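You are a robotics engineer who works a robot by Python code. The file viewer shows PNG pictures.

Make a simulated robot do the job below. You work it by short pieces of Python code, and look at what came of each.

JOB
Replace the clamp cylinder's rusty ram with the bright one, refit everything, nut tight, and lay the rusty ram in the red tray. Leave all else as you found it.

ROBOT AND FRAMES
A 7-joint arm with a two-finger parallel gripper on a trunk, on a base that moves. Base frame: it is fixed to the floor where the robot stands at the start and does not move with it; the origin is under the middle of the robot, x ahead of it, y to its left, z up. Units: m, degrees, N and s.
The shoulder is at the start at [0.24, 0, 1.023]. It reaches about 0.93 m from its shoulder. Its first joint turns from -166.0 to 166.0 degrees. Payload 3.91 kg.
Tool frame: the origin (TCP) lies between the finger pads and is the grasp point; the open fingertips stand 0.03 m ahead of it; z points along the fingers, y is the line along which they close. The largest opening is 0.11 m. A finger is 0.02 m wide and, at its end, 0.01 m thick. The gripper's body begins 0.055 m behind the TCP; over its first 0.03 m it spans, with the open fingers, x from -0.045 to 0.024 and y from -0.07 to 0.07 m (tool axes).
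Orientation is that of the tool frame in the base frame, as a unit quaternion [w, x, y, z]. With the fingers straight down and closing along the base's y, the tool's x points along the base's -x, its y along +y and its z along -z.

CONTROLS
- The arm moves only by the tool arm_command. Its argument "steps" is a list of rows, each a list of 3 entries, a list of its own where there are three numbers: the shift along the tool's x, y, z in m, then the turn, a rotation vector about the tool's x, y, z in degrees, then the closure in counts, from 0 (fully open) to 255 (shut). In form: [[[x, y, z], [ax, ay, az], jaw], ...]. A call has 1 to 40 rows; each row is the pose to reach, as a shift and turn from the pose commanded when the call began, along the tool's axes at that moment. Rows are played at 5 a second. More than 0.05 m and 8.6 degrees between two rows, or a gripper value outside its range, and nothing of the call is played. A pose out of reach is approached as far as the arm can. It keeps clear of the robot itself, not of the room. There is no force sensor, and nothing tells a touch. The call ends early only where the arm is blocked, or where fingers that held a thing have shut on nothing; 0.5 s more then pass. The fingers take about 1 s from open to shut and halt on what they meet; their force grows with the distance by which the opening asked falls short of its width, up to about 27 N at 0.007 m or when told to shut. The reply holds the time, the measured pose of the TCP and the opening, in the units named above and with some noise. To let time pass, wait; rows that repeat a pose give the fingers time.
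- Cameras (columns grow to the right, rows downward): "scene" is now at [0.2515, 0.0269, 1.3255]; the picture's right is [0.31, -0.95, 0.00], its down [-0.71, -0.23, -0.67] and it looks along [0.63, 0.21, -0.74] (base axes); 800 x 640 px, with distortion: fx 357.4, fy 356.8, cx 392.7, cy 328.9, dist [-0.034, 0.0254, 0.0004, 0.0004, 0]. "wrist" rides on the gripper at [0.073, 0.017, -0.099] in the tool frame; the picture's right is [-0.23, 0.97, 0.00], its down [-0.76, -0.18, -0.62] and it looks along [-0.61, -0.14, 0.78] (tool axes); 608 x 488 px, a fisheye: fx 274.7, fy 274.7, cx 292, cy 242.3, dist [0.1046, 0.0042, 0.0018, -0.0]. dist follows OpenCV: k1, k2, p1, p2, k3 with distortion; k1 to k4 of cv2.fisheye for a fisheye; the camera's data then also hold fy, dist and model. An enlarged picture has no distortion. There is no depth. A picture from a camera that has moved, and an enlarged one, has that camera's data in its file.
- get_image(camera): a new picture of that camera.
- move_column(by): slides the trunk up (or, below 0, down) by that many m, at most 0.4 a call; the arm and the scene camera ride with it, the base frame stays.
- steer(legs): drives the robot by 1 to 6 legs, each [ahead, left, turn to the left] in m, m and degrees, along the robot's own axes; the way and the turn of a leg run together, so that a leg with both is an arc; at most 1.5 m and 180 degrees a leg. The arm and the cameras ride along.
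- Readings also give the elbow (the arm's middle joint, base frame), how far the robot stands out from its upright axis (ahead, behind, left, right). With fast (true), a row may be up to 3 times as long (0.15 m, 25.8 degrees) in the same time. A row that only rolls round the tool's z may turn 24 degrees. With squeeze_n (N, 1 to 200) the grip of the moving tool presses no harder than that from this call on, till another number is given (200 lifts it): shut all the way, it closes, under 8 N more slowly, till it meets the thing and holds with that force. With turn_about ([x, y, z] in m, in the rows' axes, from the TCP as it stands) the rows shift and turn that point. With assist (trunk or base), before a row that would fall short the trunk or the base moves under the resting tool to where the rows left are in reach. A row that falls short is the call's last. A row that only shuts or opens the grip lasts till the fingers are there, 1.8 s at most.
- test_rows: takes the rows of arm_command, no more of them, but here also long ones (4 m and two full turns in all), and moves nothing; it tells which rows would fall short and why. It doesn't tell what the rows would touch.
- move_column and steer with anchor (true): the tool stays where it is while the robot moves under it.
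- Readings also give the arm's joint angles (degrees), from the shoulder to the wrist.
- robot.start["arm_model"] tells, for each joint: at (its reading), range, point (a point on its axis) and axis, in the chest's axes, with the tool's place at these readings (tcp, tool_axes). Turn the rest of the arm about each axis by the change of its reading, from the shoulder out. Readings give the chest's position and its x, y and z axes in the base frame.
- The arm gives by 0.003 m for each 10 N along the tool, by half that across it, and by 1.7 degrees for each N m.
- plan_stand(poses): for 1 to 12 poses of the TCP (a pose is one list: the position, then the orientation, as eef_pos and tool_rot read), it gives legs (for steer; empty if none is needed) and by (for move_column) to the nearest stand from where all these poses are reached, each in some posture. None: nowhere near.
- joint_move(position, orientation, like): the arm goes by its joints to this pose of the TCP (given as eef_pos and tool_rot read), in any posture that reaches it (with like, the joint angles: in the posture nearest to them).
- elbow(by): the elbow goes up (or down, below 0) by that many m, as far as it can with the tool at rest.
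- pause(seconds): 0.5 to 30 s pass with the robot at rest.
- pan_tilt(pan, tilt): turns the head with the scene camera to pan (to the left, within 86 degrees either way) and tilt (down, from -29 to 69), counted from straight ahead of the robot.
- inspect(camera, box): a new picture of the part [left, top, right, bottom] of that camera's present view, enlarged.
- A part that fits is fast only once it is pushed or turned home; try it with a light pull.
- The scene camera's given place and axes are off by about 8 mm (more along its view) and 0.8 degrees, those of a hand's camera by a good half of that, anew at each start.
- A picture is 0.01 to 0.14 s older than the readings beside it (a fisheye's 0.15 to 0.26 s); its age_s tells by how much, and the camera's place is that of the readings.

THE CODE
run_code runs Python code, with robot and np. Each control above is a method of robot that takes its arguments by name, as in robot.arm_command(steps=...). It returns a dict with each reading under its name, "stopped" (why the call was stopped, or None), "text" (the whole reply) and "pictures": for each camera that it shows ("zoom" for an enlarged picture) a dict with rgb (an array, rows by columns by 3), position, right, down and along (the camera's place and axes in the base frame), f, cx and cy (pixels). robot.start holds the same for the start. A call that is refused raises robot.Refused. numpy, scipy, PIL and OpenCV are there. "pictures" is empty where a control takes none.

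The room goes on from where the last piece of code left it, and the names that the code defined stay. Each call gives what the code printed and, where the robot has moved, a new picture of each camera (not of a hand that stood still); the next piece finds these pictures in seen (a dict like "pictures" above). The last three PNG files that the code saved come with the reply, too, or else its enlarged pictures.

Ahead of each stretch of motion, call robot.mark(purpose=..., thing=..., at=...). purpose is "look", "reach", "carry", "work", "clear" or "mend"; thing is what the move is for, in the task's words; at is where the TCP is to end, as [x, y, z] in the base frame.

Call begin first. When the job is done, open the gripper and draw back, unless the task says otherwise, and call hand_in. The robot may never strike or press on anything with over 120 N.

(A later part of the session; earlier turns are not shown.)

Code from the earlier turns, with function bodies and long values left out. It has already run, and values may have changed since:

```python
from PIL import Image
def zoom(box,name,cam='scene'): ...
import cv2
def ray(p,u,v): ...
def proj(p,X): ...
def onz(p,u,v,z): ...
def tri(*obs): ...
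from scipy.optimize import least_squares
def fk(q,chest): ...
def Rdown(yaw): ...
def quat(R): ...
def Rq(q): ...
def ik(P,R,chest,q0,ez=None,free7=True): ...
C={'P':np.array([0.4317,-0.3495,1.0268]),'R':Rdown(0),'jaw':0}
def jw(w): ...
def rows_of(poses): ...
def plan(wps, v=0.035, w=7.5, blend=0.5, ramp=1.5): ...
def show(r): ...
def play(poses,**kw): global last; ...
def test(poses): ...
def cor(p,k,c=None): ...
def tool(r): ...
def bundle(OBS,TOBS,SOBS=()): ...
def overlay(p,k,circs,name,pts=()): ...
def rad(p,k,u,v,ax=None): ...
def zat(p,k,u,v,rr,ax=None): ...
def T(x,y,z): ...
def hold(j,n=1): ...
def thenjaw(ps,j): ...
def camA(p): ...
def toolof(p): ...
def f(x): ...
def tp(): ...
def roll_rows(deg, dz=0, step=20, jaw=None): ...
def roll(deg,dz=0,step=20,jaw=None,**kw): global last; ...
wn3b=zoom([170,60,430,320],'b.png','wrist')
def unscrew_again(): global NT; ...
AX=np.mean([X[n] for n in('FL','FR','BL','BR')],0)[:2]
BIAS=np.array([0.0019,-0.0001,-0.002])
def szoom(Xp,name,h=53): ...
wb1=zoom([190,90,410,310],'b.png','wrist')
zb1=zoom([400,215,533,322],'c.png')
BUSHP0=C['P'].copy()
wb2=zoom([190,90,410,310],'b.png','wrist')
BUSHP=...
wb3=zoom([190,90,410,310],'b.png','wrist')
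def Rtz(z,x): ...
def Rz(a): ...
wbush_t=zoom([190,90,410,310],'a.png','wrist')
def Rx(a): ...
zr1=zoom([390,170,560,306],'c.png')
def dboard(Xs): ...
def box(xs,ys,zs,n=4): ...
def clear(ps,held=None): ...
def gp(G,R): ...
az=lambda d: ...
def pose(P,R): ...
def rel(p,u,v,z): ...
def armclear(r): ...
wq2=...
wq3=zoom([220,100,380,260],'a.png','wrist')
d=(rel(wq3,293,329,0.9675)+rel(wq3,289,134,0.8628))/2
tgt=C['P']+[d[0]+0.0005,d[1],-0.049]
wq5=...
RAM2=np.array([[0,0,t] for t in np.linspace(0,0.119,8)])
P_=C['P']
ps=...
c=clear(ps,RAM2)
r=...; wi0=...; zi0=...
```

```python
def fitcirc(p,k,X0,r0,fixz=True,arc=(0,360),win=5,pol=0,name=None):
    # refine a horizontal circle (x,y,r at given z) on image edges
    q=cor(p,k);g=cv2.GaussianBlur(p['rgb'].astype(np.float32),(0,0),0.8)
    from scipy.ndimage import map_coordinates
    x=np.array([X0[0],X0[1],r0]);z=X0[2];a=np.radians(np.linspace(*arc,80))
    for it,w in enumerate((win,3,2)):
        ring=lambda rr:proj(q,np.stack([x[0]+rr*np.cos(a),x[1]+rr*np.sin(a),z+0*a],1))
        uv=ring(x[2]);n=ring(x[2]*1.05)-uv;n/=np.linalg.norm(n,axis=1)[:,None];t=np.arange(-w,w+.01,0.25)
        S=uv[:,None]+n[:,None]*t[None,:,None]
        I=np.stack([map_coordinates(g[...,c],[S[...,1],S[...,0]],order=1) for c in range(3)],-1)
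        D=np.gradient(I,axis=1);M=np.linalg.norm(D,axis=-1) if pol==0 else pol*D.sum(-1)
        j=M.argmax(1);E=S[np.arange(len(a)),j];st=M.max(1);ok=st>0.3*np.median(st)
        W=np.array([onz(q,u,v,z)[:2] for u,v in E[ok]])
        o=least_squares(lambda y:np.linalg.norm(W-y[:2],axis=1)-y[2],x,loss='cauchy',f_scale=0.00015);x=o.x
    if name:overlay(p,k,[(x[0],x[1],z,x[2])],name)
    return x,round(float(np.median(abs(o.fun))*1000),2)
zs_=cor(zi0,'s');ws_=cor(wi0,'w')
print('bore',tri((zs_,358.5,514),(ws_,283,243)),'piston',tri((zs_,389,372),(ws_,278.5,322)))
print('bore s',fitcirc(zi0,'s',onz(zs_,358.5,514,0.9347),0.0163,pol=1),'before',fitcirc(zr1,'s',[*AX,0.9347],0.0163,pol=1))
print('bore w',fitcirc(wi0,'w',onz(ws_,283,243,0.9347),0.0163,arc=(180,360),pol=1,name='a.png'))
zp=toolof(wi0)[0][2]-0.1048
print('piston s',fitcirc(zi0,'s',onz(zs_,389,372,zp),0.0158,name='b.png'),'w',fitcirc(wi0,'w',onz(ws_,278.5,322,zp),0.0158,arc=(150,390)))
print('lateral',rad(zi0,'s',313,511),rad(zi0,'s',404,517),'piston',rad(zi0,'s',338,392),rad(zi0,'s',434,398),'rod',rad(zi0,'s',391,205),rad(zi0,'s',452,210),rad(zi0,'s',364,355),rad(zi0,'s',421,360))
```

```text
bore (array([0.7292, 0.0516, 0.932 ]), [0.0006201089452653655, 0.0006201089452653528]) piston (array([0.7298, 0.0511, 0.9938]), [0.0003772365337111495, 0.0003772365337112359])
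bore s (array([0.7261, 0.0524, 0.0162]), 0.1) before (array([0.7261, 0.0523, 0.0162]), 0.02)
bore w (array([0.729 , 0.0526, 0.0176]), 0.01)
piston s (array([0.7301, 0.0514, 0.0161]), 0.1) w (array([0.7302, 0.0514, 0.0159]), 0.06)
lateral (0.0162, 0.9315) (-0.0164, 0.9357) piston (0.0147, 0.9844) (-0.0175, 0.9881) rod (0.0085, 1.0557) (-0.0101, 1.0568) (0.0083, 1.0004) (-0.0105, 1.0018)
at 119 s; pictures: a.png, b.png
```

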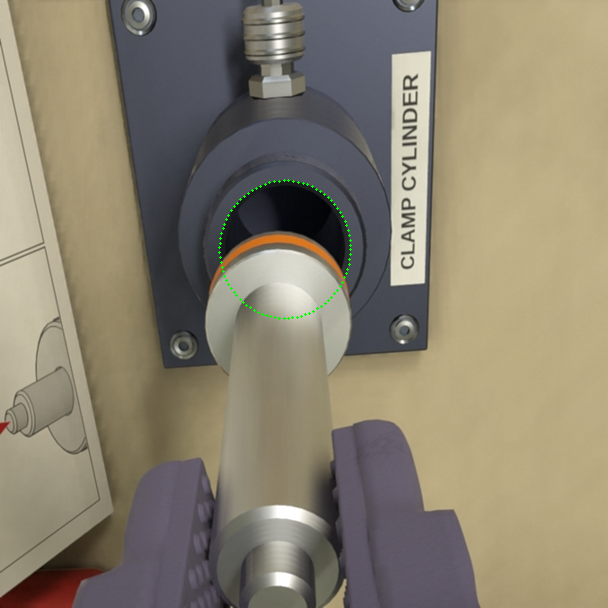

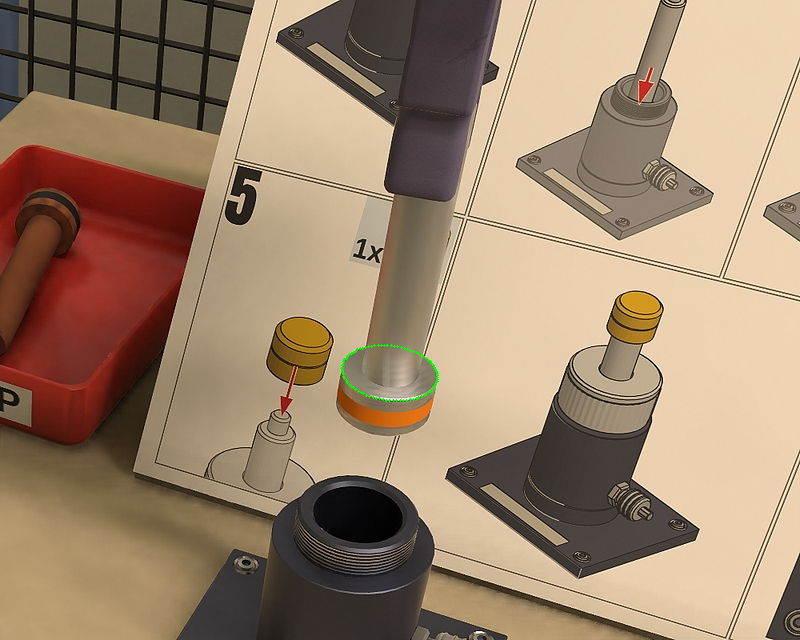

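```python
robot.mark(purpose='carry',thing='bright ram',at=[0.727,0.053,0.989])
tgt=C['P']+[-0.0011,0.0013,-0.042]
r=play(plan([(tgt+[0,0,0.002],None,None,0.018),(tgt,None,None,0.002)]));tp()
wi1=zoom([235,80,355,200],'a.png','wrist');zi1=zoom([400,215,533,322],'c.png')
zp=toolof(wi1)[0][2]-0.1048
print('piston w',fitcirc(wi1,'w',onz(cor(wi1,'w'),*proj(cor(wi1,'w'),toolof(wi1)[0]+[0.0009,-0.0009,-0.1048])[0],zp),0.0158,arc=(150,390),win=8))
print('body w',fitcirc(wi1,'w',[0.729,0.0524,0.9335],0.0176,arc=(190,350),win=8,name='b.png'))
```

```text
t 119.7 stopped None pos [0.7264 0.055  1.0576] err mm [ 1.8  0.3 -1.5] rot err [ 0.16 -0.16  0.06] w 0.0182 q [-58.1, 115.0, 77.0, 93.7, 64.0, 100.2, 49.3] chest [0.1401, 0.0007, 1.0243]
  cam tool [0.7271 0.0542 1.0548] minus cmd [ 2.5 -0.5 -4.3] [ 0.22 -0.04  0.23]
piston w (array([0.7279, 0.0532, 0.0159]), 0.08)
body w (array([0.7279, 0.0517, 0.0174]), 0.03)
at 120 s; pictures: scene, wrist, a.png, c.png, b.png
```

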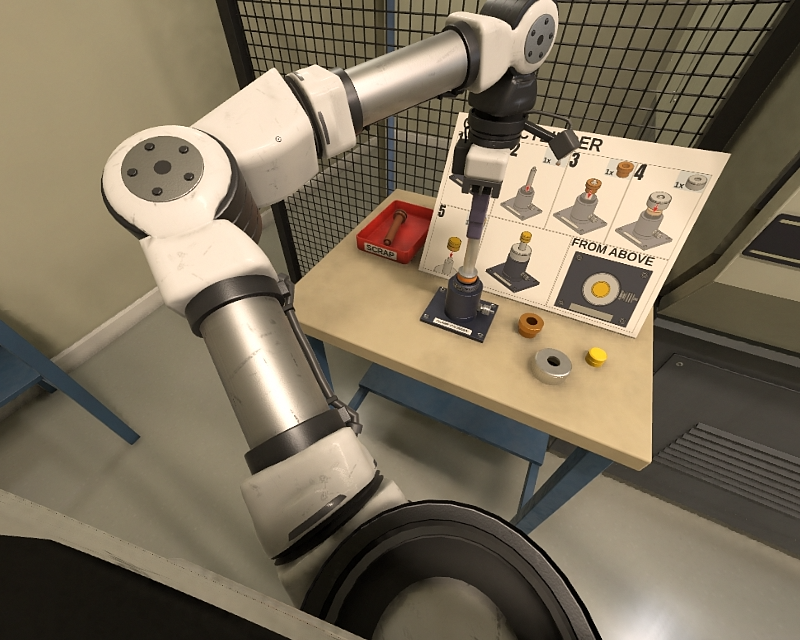

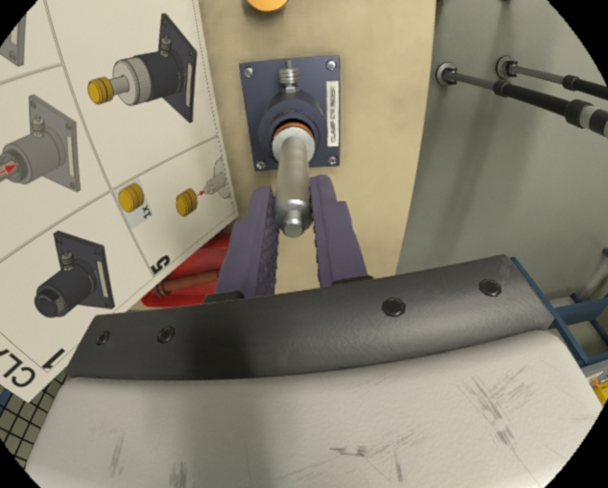

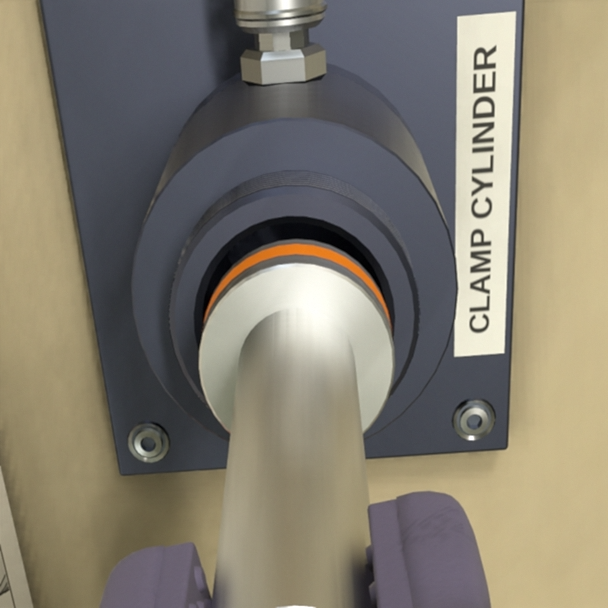

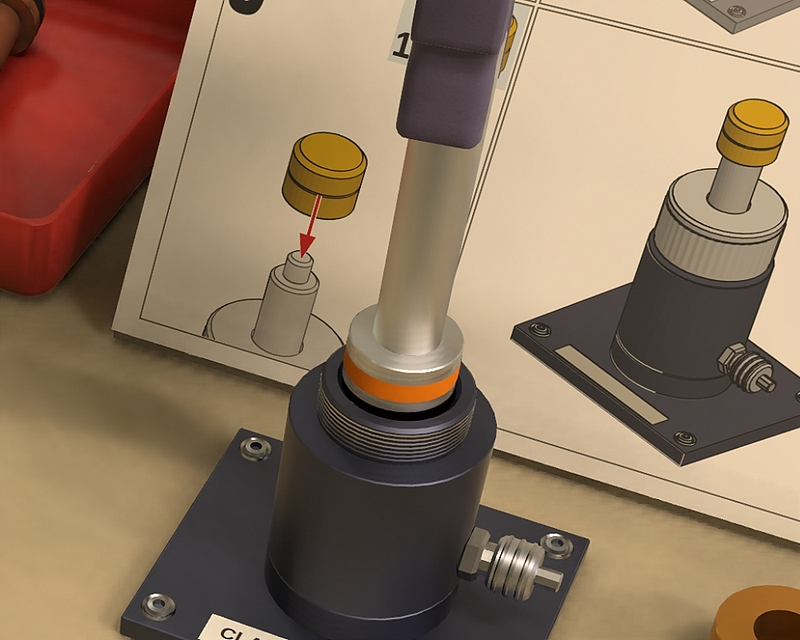

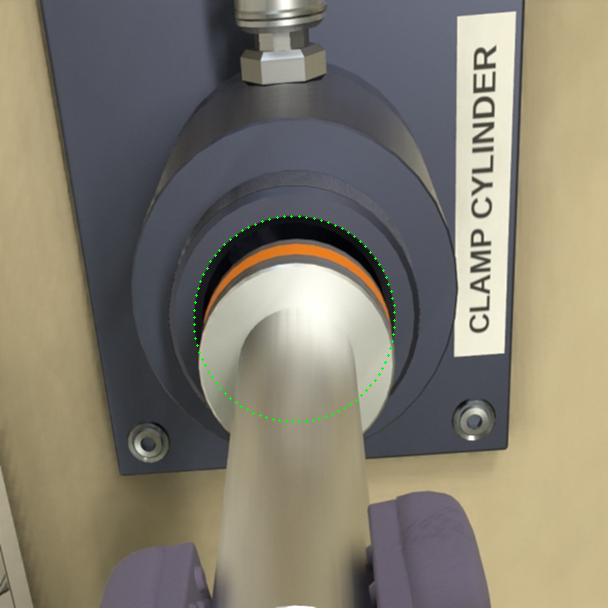

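```python
pl,pr,tl_,tr_=rad(zi1,'s',343,368),rad(zi1,'s',461,378),rad(zi1,'s',318.5,402),rad(zi1,'s',473.5,415)
dy=(tl_[0]+tr_[0]-pl[0]-pr[0])/2;print(pl,pr,tl_,tr_,dy)
assert abs(dy)<0.001
P_=C['P']+[0,dy,0];AXC=P_[:2].copy()
r=play(plan([(P_+[0,0,-0.002],None,None,0.003),(P_+[0,0,-0.01],None,None,0.003),(P_+[0,0,-0.016],None,None,0.006)]));tp()
zi2=zoom([400,215,533,322],'c.png');wi2=zoom([190,90,410,310],'b.png','wrist')
```

```text
(0.0163, 0.9358) (-0.0168, 0.9393) (0.0216, 0.9224) (-0.0225, 0.9272) -0.0001999999999999988
t 121.2 stopped None pos [0.7257 0.0536 1.0417] err mm [ 1.1 -0.9 -1.4] rot err [ 0.16 -0.16  0.06] w 0.0182 q [-58.4, 113.9, 77.9, 95.3, 65.0, 98.8, 48.8] chest [0.14, 0.0007, 1.0243]
  cam tool [0.7281 0.0538 1.0388] minus cmd [ 3.5 -0.7 -4.3] [ 0.2  -0.04  0.21]
at 121 s; pictures: scene, wrist, c.png, b.png
```

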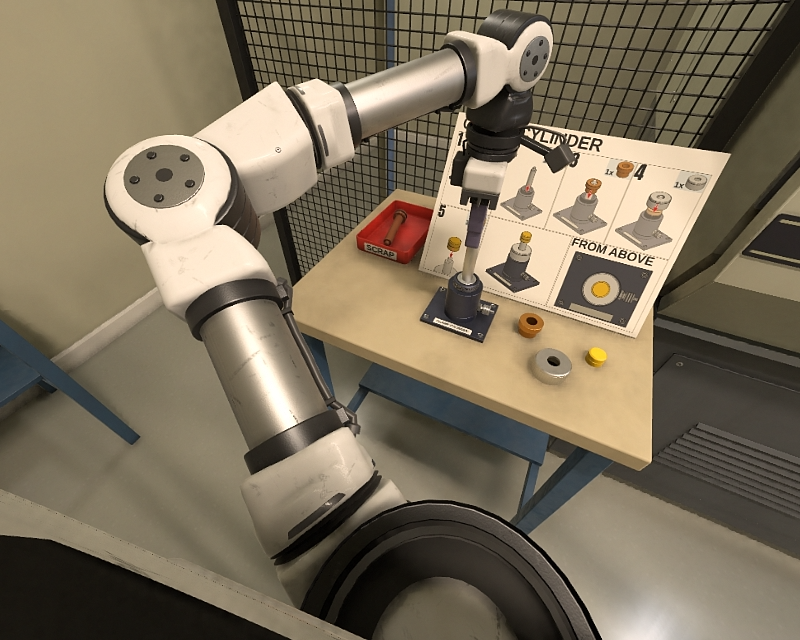

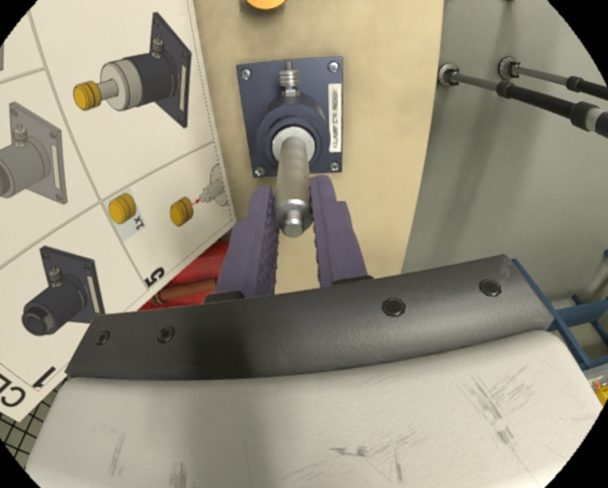

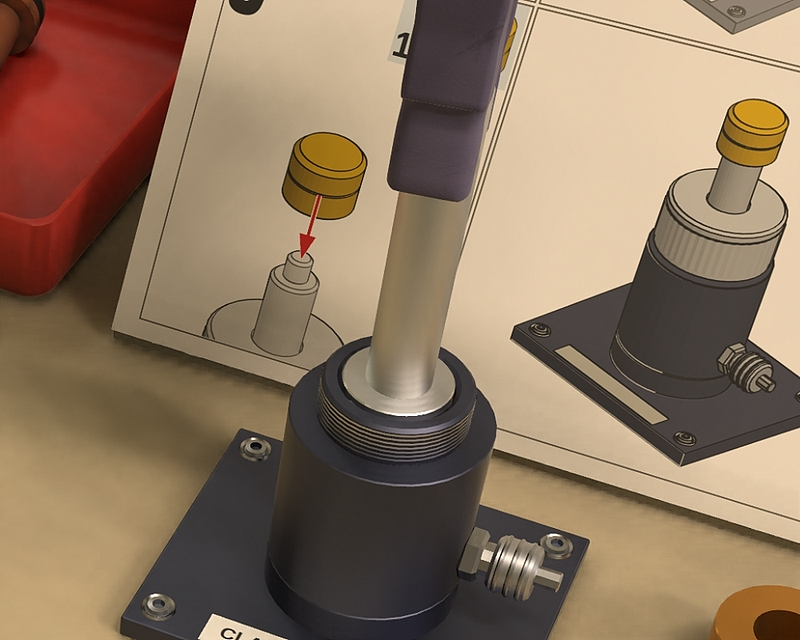

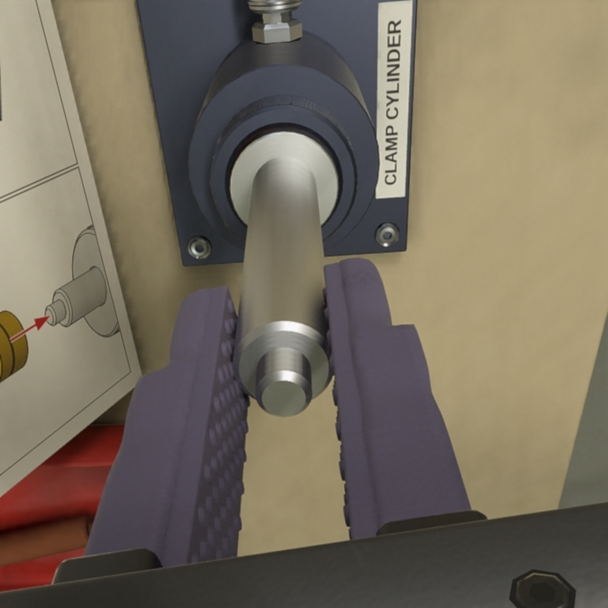

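```python
robot.mark(purpose='work',thing='bright ram',at=[0.727,0.053,0.989])
P_=C['P'].copy()
r=play(plan([(P_+[0,0,-0.046],None,None,0.012),(P_+[0,0,-0.057],None,None,0.004)]));tp()
zi3=zoom([400,215,533,322],'c.png');wi3=zoom([190,90,410,310],'b.png','wrist')
```

```text
t 123.0 stopped None pos [0.7264 0.0539 0.9902] err mm [ 1.8 -0.6  4.1] rot err [ 0.16 -0.16 -0.1 ] w 0.0182 q [-59.1, 110.2, 81.5, 99.9, 68.9, 94.4, 47.2] chest [0.1395, 0.0007, 1.0246]
  cam tool [0.7273 0.0542 0.9875] minus cmd [ 2.7 -0.3  1.4] [ 0.11 -0.18  0.17]
at 123 s; pictures: scene, wrist, c.png, b.png
```

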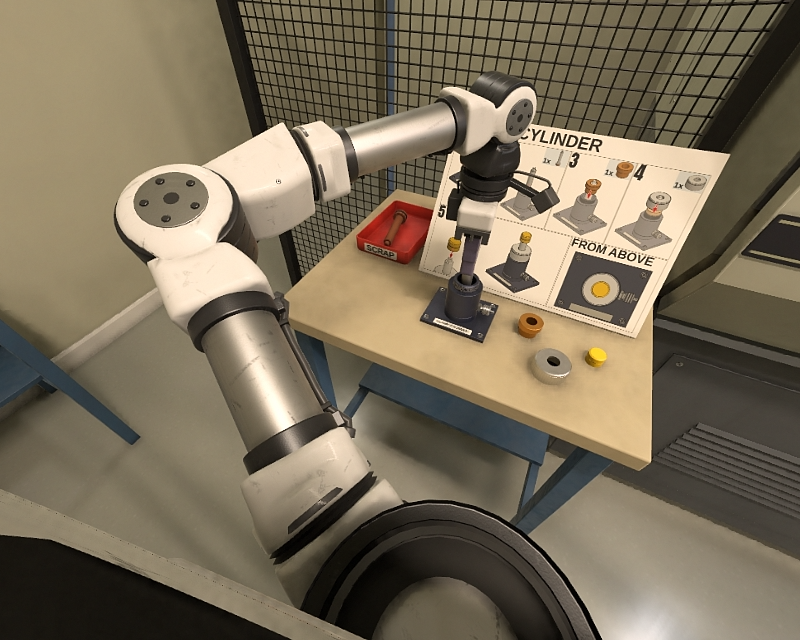

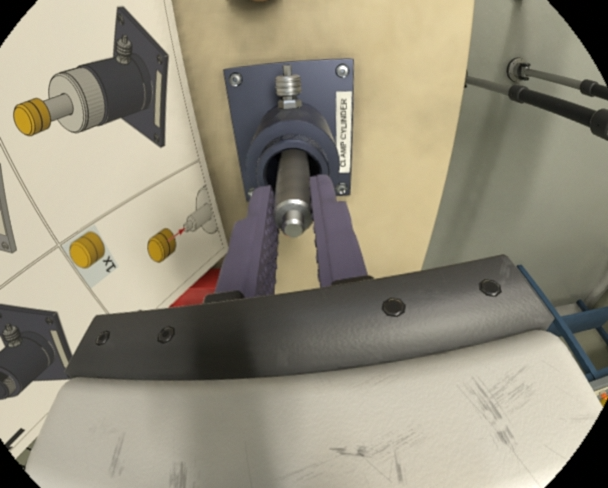

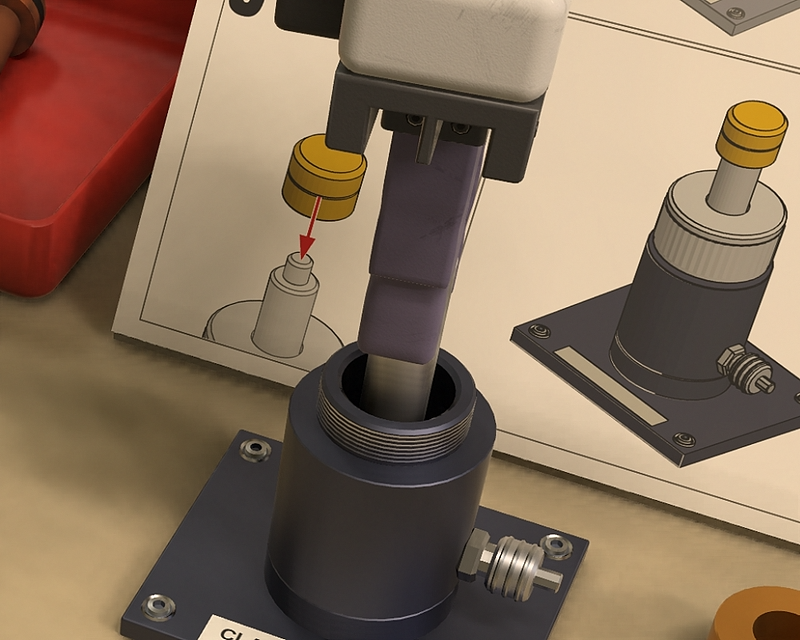

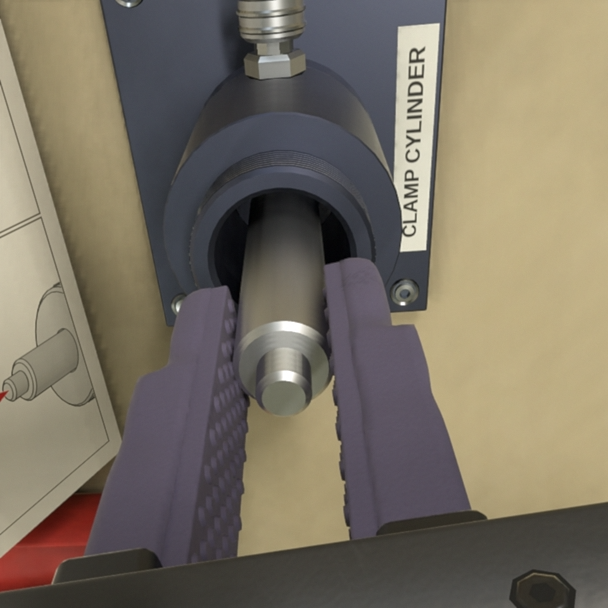

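```python
robot.mark(purpose='clear',thing='bright ram',at=[0.727,0.053,1.0])
r=play([(C['P']+[0,0,0.0055],C['R'],255),(C['P']+[0,0,0.0055],C['R'],jw(0.045))]);tp()
wi4=zoom([190,90,410,310],'a.png','wrist');P4=C['P'].copy()
SH=np.array([-0.0012,0.0008,0.0018]);BIAS=BIAS-SH
robot.mark(purpose='reach',thing='bush',at=[float(v) for v in BUSHP])
B=BUSHP+SH
ps=plan([(C['P']+[0,-0.02,0.018],None,None,0.025),(B+[0,0.015,0.09],None,jw(0.06)),(B+[0,0,0.035],None,None),(B+[0,0,0.002],None,jw(0.056),0.014),(B,None,None,0.002)])
if 'every row' in test(ps):
    r=play(ps);tp()
    wb4=zoom([190,90,410,310],'b.png','wrist');zb4=zoom([420,235,553,342],'c.png')
```

```text
t 124.1 stopped None pos [0.7267 0.0562 0.9902] err mm [ 2.1  1.7 -1.4] rot err [ 0.24 -0.24 -0.1 ] w 0.0443 q [-59.1, 110.2, 81.5, 99.7, 68.9, 94.4, 47.3] chest [0.1398, 0.0007, 1.0243]
  cam tool [0.7271 0.0542 0.9878] minus cmd [ 2.5 -0.3 -3.8] [ 0.15 -0.07  0.13]
10 every row is in reach
t 126.5 stopped None pos [ 0.7214 -0.0718  0.8976] err mm [ 2.5 -0.7 -2.5] rot err [ 0.16 -0.32  0.14] w 0.0574 q [-44.7, 105.5, 90.0, 105.3, 75.4, 86.0, 30.1] chest [0.1387, 0.0001, 1.0236]
  cam tool [ 0.7227 -0.0732  0.8959] minus cmd [ 3.8 -2.1 -4.2] [ 0.19 -0.14  0.27]
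at 126 s; pictures: scene, wrist, a.png, b.png, c.png
```

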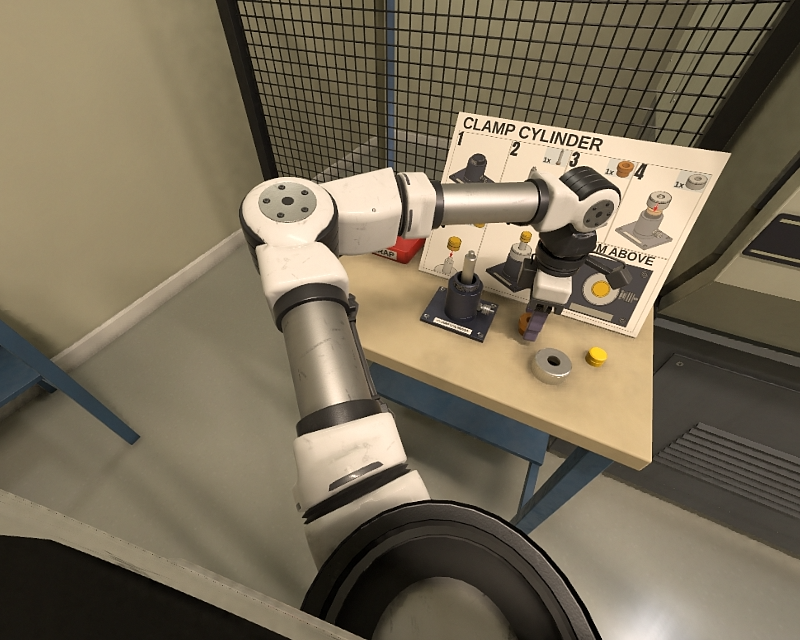

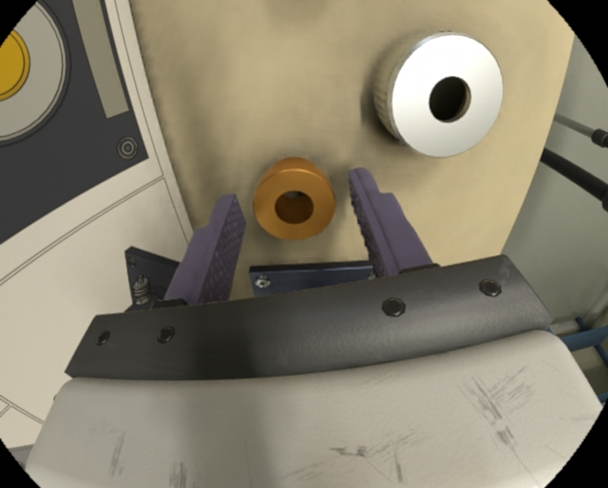

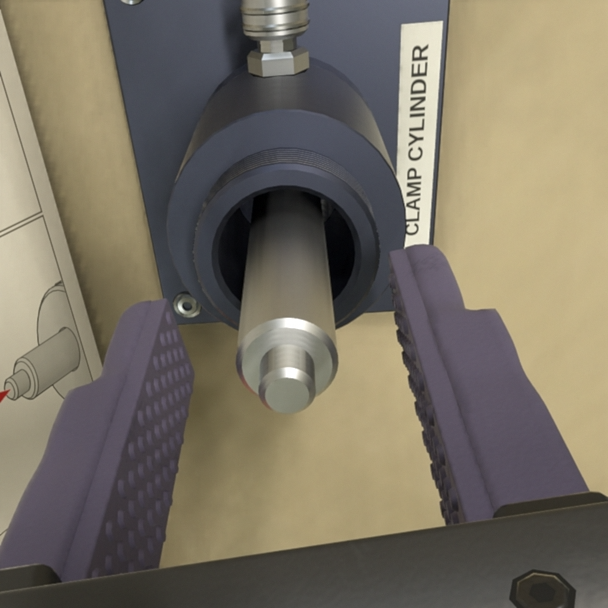

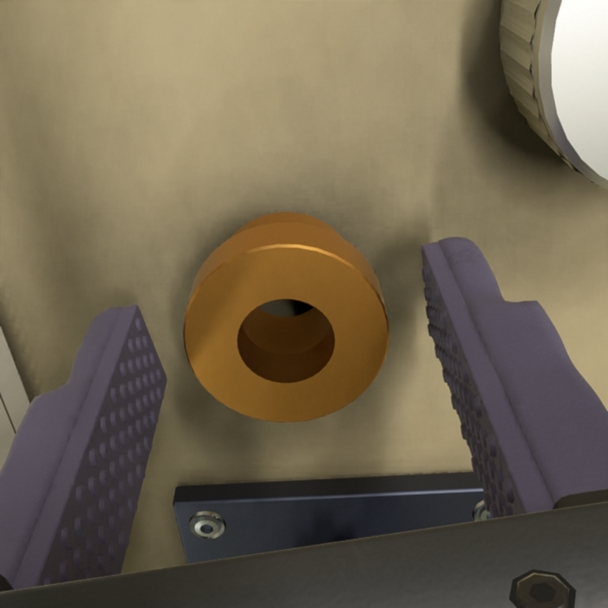

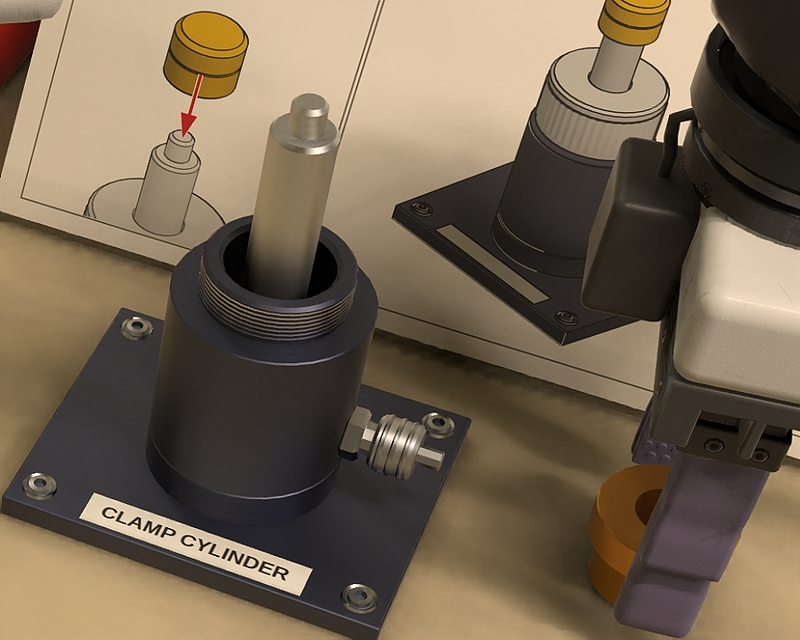

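```python
def intool(p,u,v,tz,r0,rtrue=None,**kw):
    P,R=toolof(p);q=cor(p,'w');z=P[2]-tz
    x,e=fitcirc(p,'w',onz(q,u,v,z),r0,**kw);Xc=np.array([x[0],x[1],z])
    if rtrue:Xc=q['position']+(Xc-q['position'])*rtrue/x[2]
    return (Xc-P),x[2],e
for n,p in dict(wb2=wb2,wb3=wb3,wbush_t=wbush_t,wb4=wb4).items():
    print(n,intool(p,287,343,0.0215,0.021,0.021,arc=(-10,190)),intool(p,287,343,0.0215,0.01,0.01))
print('tip',intool(wi4,287,396,0.0,0.0036),intool(wi4,287,366,0.0095,0.0095,0.0095,arc=(-10,190)))
```

```text
wb2 (array([ 0.0005,  0.0038, -0.0247]), np.float64(0.020443312224843954), 0.08) (array([ 0.0003,  0.0032, -0.0236]), np.float64(0.009828577670540075), 0.01)
wb3 (array([ 0.0004,  0.0033, -0.0239]), np.float64(0.02057989908917643), 0.06) (array([ 0.0004,  0.0033, -0.0236]), np.float64(0.009821736835569408), 0.0)
wbush_t (array([ 0.0004,  0.0031, -0.0242]), np.float64(0.020536328677896707), 0.06) (array([ 0.0004,  0.0033, -0.024 ]), np.float64(0.009790916603858165), 0.0)
wb4 (array([ 0.0006,  0.003 , -0.0242]), np.float64(0.02053482449105216), 0.06) (array([ 0.0003,  0.002 , -0.0226]), np.float64(0.009903674922390126), 0.01)
tip (array([-0.0008, -0.0009,  0.    ]), np.float64(0.003905665595652415), 0.05) (array([-0.0005,  0.0019, -0.0143]), np.float64(0.009086392680215834), 0.05)
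at 126 s; pictures: none, as the robot has not moved
```

```python
B=C['P']+[0,-0.0008,0.002]
r=play([(B,C['R'],jw(0.05)),(B,C['R'],255)]);tp()
wb5=zoom([190,90,410,310],'a.png','wrist');h5=intool(wb5,287,341,0.0215,0.01,0.01);print(h5)
assert 0.039<r['width']<0.042
SEAT=np.array([*(BUSHP0+SH)[:2],B[2]+BUSHP0[2]-BUSHP[2]+0.0003]);print(SEAT)
H=SEAT+[0,0,0.9885-0.9175+0.005]
robot.mark(purpose='carry',thing='bush',at=[float(v) for v in SEAT])
ps=plan([(B+[0,0,0.02],None,None,0.015),(np.array([B[0],B[1]+0.02,H[2]-0.01]),None,None),(H+[0,-0.05,0.012],None,None),(H+[0,0,0.004],None,None,0.025),(H,None,None,0.002)])
if 'every row' in test(ps):
    r=play(ps);tp()
    wb6=zoom([190,90,410,310],'b.png','wrist');zb6=zoom([405,200,538,307],'c.png')
```

```text
t 128.1 stopped None pos [ 0.7218 -0.0713  0.8994] err mm [ 2.9  0.6 -2.7] rot err [ 0.16 -0.49  0.22] w 0.0404 q [-44.8, 105.6, 89.8, 105.3, 75.2, 86.1, 30.1] chest [0.1387, 0.0001, 1.0236]
  cam tool [ 0.7226 -0.0716  0.8986] minus cmd [ 3.7  0.3 -3.5] [ 0.22 -0.19  0.22]
(array([ 0.0005,  0.002 , -0.0254]), np.float64(0.009678955526647949), 0.0)
[0.7249 0.0532 0.9719]
12 every row is in reach
t 130.8 stopped None pos [0.7292 0.0526 1.0456] err mm [ 4.3 -0.6 -2.3] rot err [ 0.24 -0.24  0.06] w 0.0404 q [-57.6, 112.3, 76.0, 94.6, 66.5, 101.0, 48.1] chest [0.1389, 0.0001, 1.0236]
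  cam tool [0.7284 0.052  1.0436] minus cmd [ 3.5 -1.2 -4.3] [ 0.13 -0.15  0.2 ]
at 131 s; pictures: scene, wrist, a.png, b.png, c.png
```

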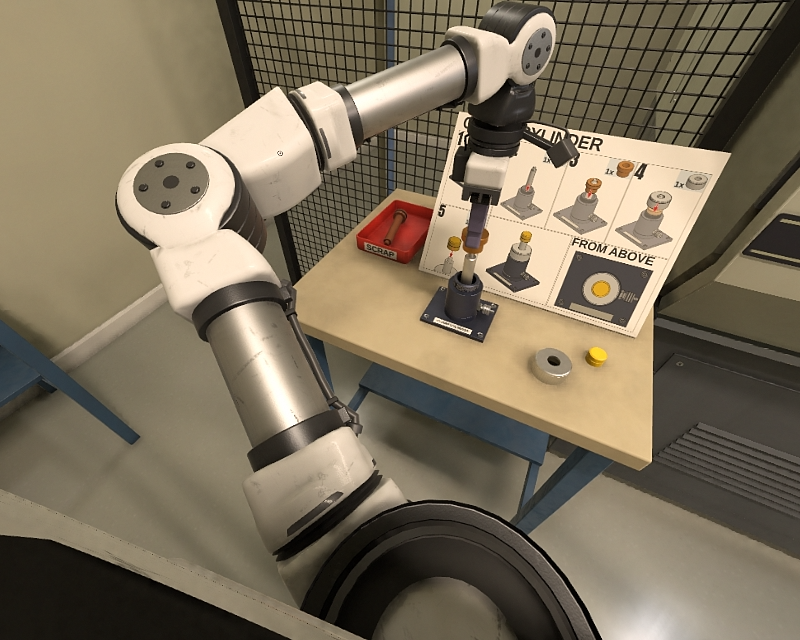

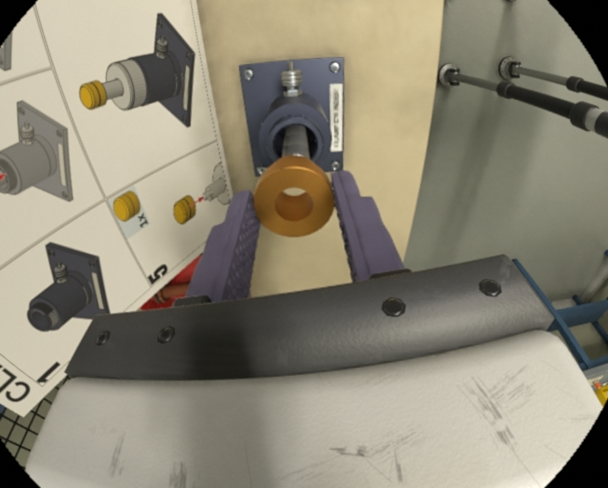

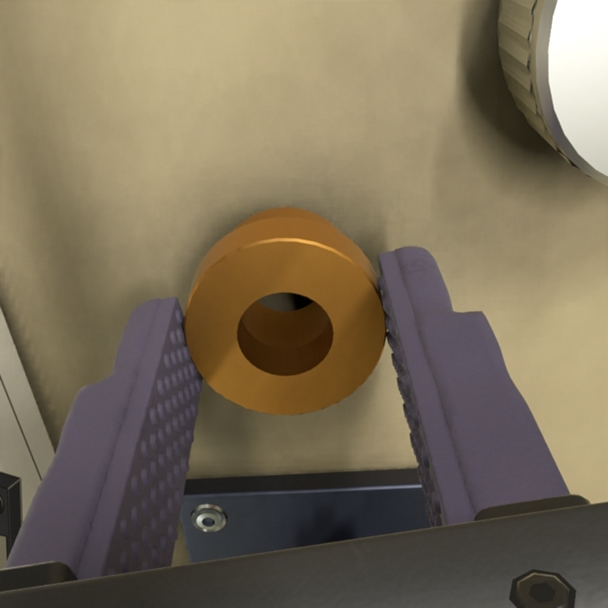

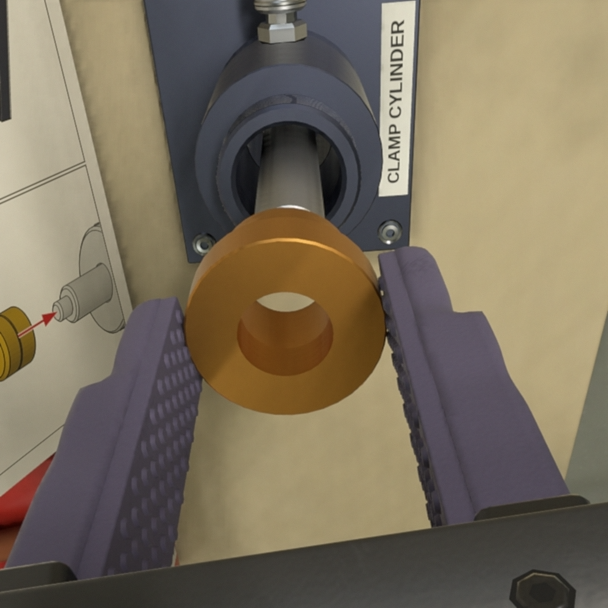

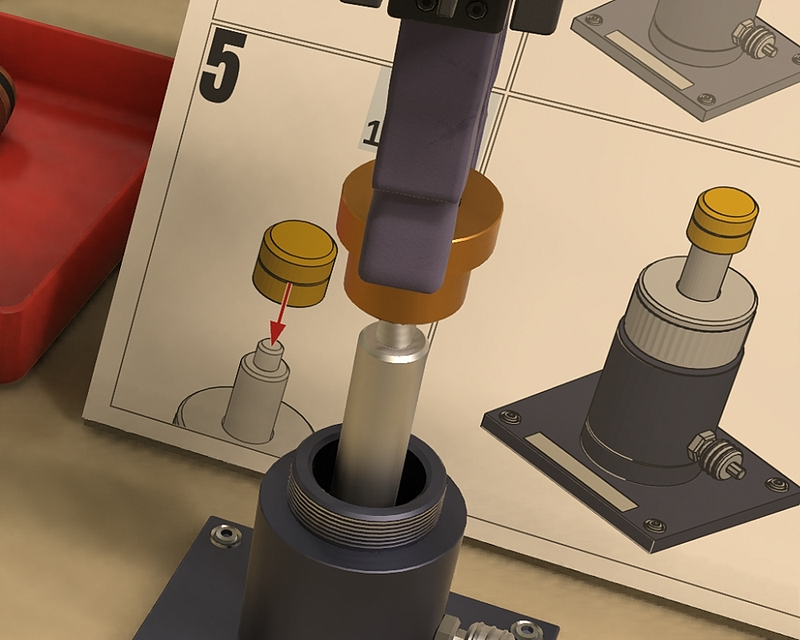

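```python
def lat(p,k,a,b):
    A,B=rad(p,k,*a),rad(p,k,*b);return round((A[0]+B[0])/2*1000,2),round(abs(A[0]-B[0])*1000,1),round((A[1]+B[1])/2,4)
print('sleeve',lat(zb6,'s',(344.5,282),(466,292)),'flange',lat(zb6,'s',(338,212),(501,222)),'rod',lat(zb6,'s',(357,350),(427.5,355)),lat(zb6,'s',(339,440),(407.5,445)),'thread',lat(zb6,'s',(288,490),(445,500)))
print('wrist: sleeve/flange',lat(wb6,'w',(185.5,330),(385,328)),'rod',lat(wb6,'w',(255.5,205),(323.5,205)),'thread',lat(wb6,'w',(215.5,178),(362,178)))
print('sleeve bottom',zat(zb6,'s',402,324,0.0158))
overlay(zb6,'s',[(0.728,0.0523,0.9948,0.0158),(0.728,0.0523,0.978,0.0095)],'a.png')
```

```text
sleeve (0.15, 31.7, 0.9963) flange (0.15, 41.1, 1.0179) rod (0.05, 18.9, 0.9748) (0.4, 19.0, 0.9437) thread (-0.45, 44.5, 0.9252)
wrist: sleeve/flange (-0.25, 39.5, 1.0278) rod (0.2, 19.2, 0.9528) thread (-0.05, 43.5, 0.9464)
sleeve bottom 0.9952
at 131 s; pictures: a.png
```

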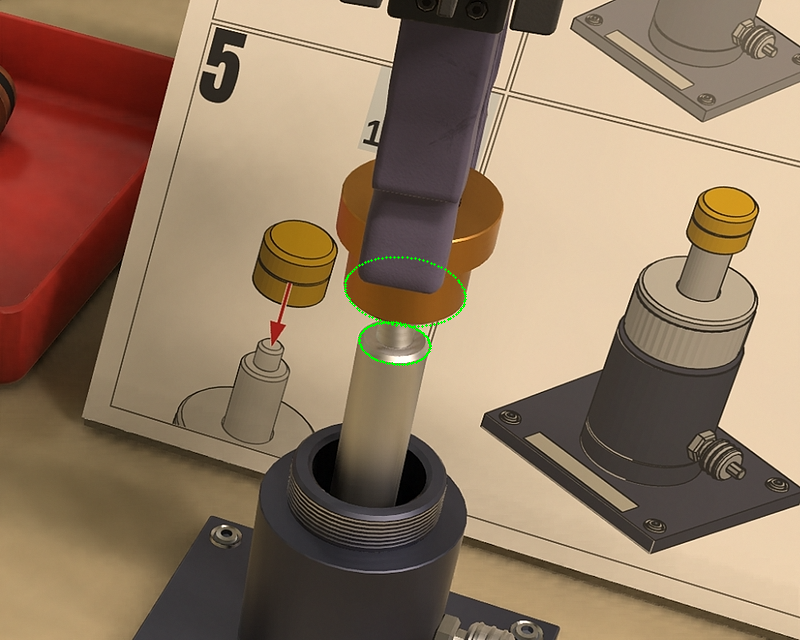

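```python
P_=C['P']+[-0.0003,-0.0001,0]
robot.mark(purpose='work',thing='bush',at=[float(v) for v in P_+[0,0,-0.078]])
r=play(plan([(P_+[0,0,-0.012],None,None,0.008),(P_+[0,0,-0.021],None,None,0.004),(P_+[0,0,-0.026],None,None,0.008)],ramp=1))
if r['eef_pos'][2]-C['P'][2]<0.002:
    r=play(plan([(P_+[0,0,-0.058],None,None,0.012),(P_+[0,0,-0.066],None,None,0.004),(P_+[0,0,-0.071],None,None,0.005)],ramp=1))
    if r['eef_pos'][2]-C['P'][2]<0.002:
        r=play(plan([(P_+[0,0,-0.0835],None,None,0.005)],ramp=1))
tp();wb7=zoom([190,90,410,310],'b.png','wrist');zb7=zoom([400,215,533,322],'c.png')
```

```text
t 132.3 stopped None pos [0.7261 0.0532 1.0201] err mm [ 1.5  0.1 -1.8] rot err [ 0.08 -0.24  0.06] w 0.0404 q [-58.3, 110.5, 77.6, 97.3, 68.1, 98.8, 47.2] chest [0.1389, 0.0001, 1.0236]
t 134.0 stopped None pos [0.7262 0.0546 0.9764] err mm [ 1.6  1.5 -0.5] rot err [-0.08 -0.24  0.06] w 0.0404 q [-58.9, 107.3, 80.8, 100.9, 71.4, 95.1, 46.0] chest [0.1388, 0.0, 1.0236]
t 134.9 stopped None pos [0.727  0.0537 0.9701] err mm [2.4 0.6 5.7] rot err [-0.08 -0.4  -0.02] w 0.0404 q [-58.8, 106.8, 81.4, 101.2, 72.1, 94.7, 45.8] chest [0.1394, -0.0005, 1.0233]
  cam tool [0.7276 0.0525 0.9677] minus cmd [ 3.  -0.6  3.3] [ 0.2  -0.34  0.32]
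at 135 s; pictures: scene, wrist, b.png, c.png
```

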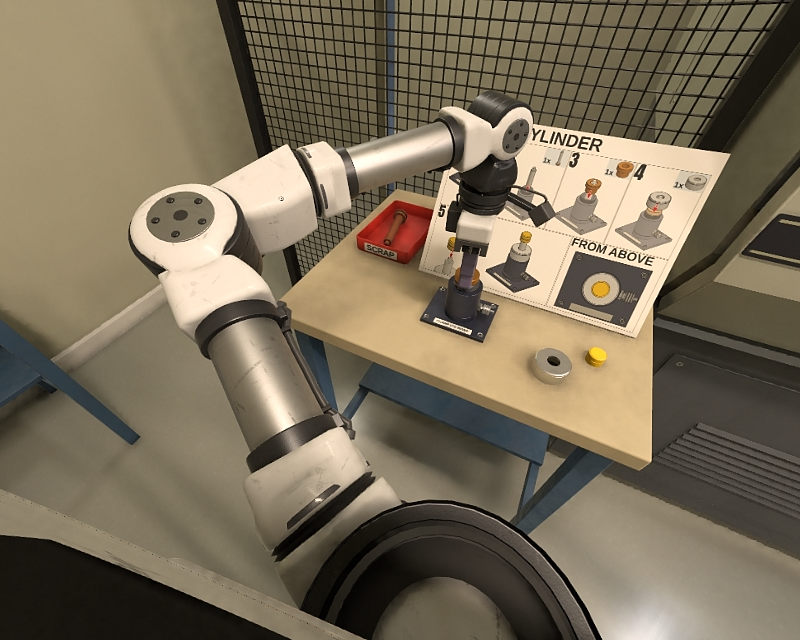

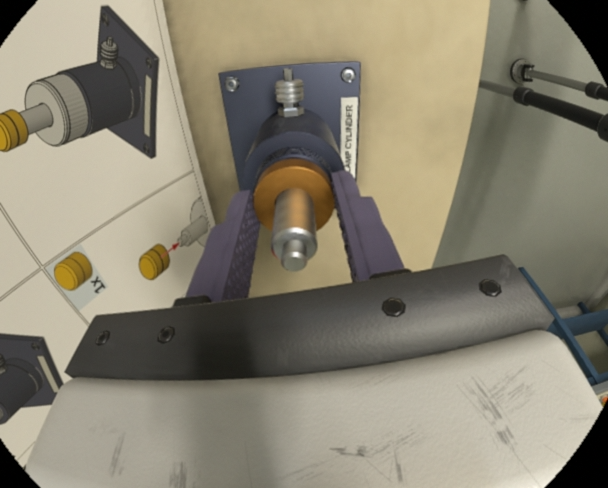

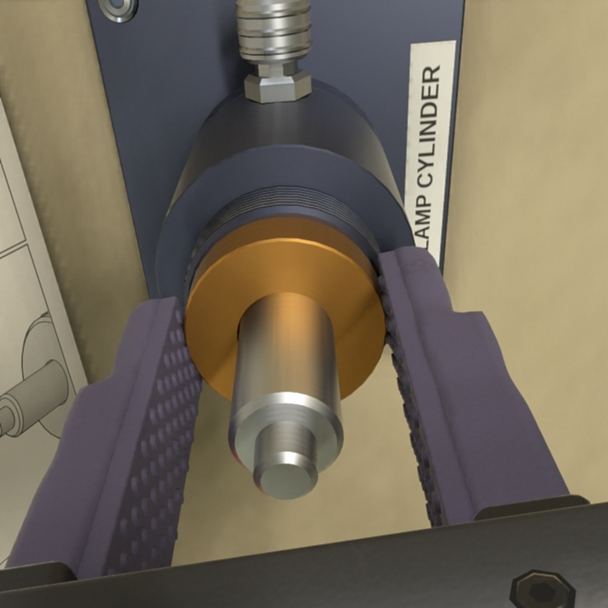

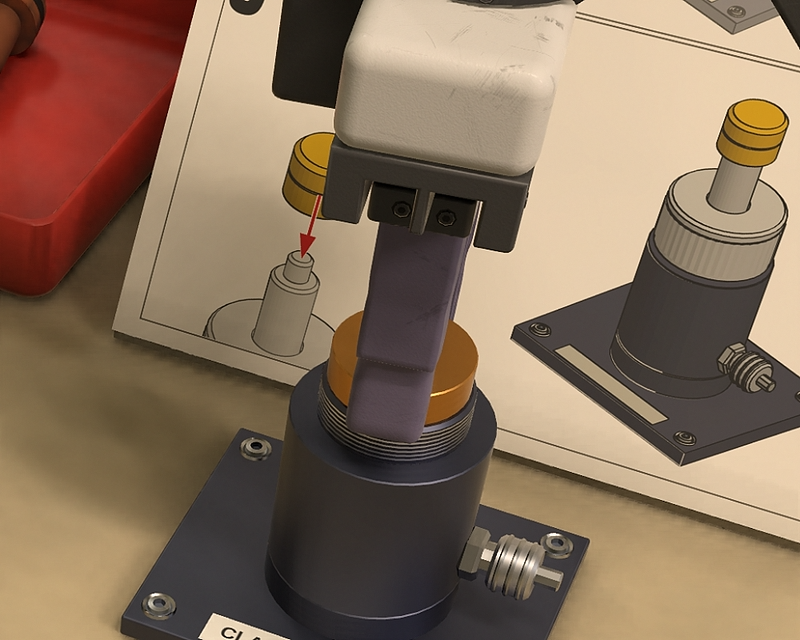

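```python
def side(items,name,sc=3):
    ims=[cv2.resize(p['rgb'][y0:y0+h,x0:x0+w],None,fx=sc,fy=sc,interpolation=cv2.INTER_CUBIC) for p,x0,y0,w,h in items]
    Image.fromarray(np.hstack(ims)).save(name)
side([(zb1,270,290,220,210),(zb7,283,294,220,210)],'a.png')
side([(wb1,170,140,240,180),(wb7,170,129,240,180)],'b.png')
```

```text
at 135 s; pictures: a.png, b.png
```

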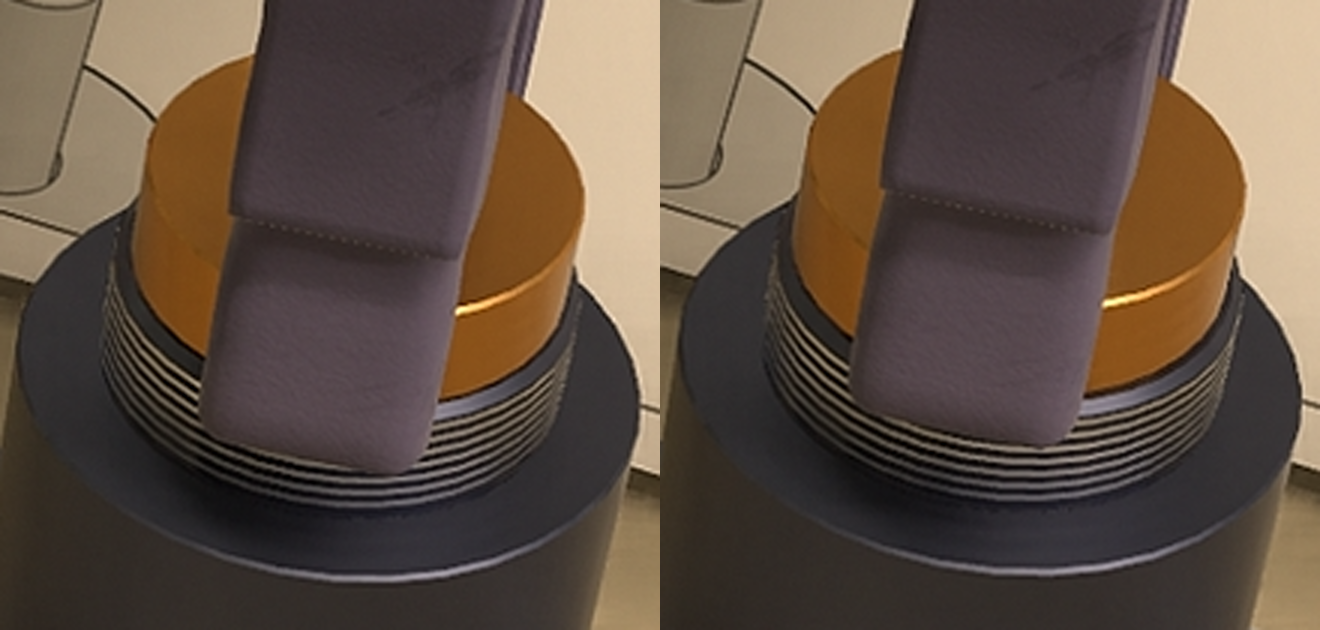

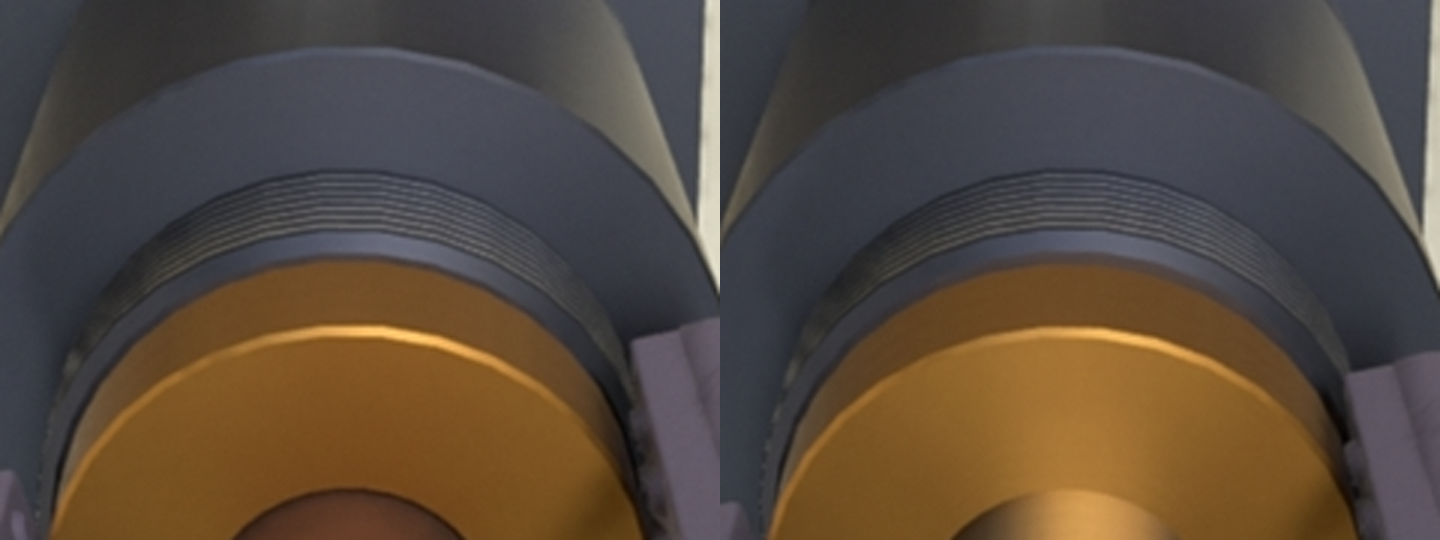

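```python
r=play(plan([(C['P']+[0,0,-0.0045],None,None,0.0025)],ramp=1));tp()
wb8=zoom([190,90,410,310],'b.png','wrist');zb8=zoom([400,215,533,322],'a.png')
side([(zb1,270,290,220,210),(zb8,283,293,220,210)],'a.png')
```

```text
t 135.9 stopped None pos [0.7271 0.0527 0.9686] err mm [ 2.5 -0.4  8.7] rot err [ 0.08 -0.57  0.14] w 0.0406 q [-58.9, 106.7, 81.6, 101.4, 72.4, 94.4, 45.7] chest [0.139, -0.0005, 1.0232]
  cam tool [0.727  0.0528 0.9656] minus cmd [ 2.4 -0.4  5.7] [ 0.21 -0.54  0.22]
at 136 s; pictures: scene, wrist, b.png, a.png
```

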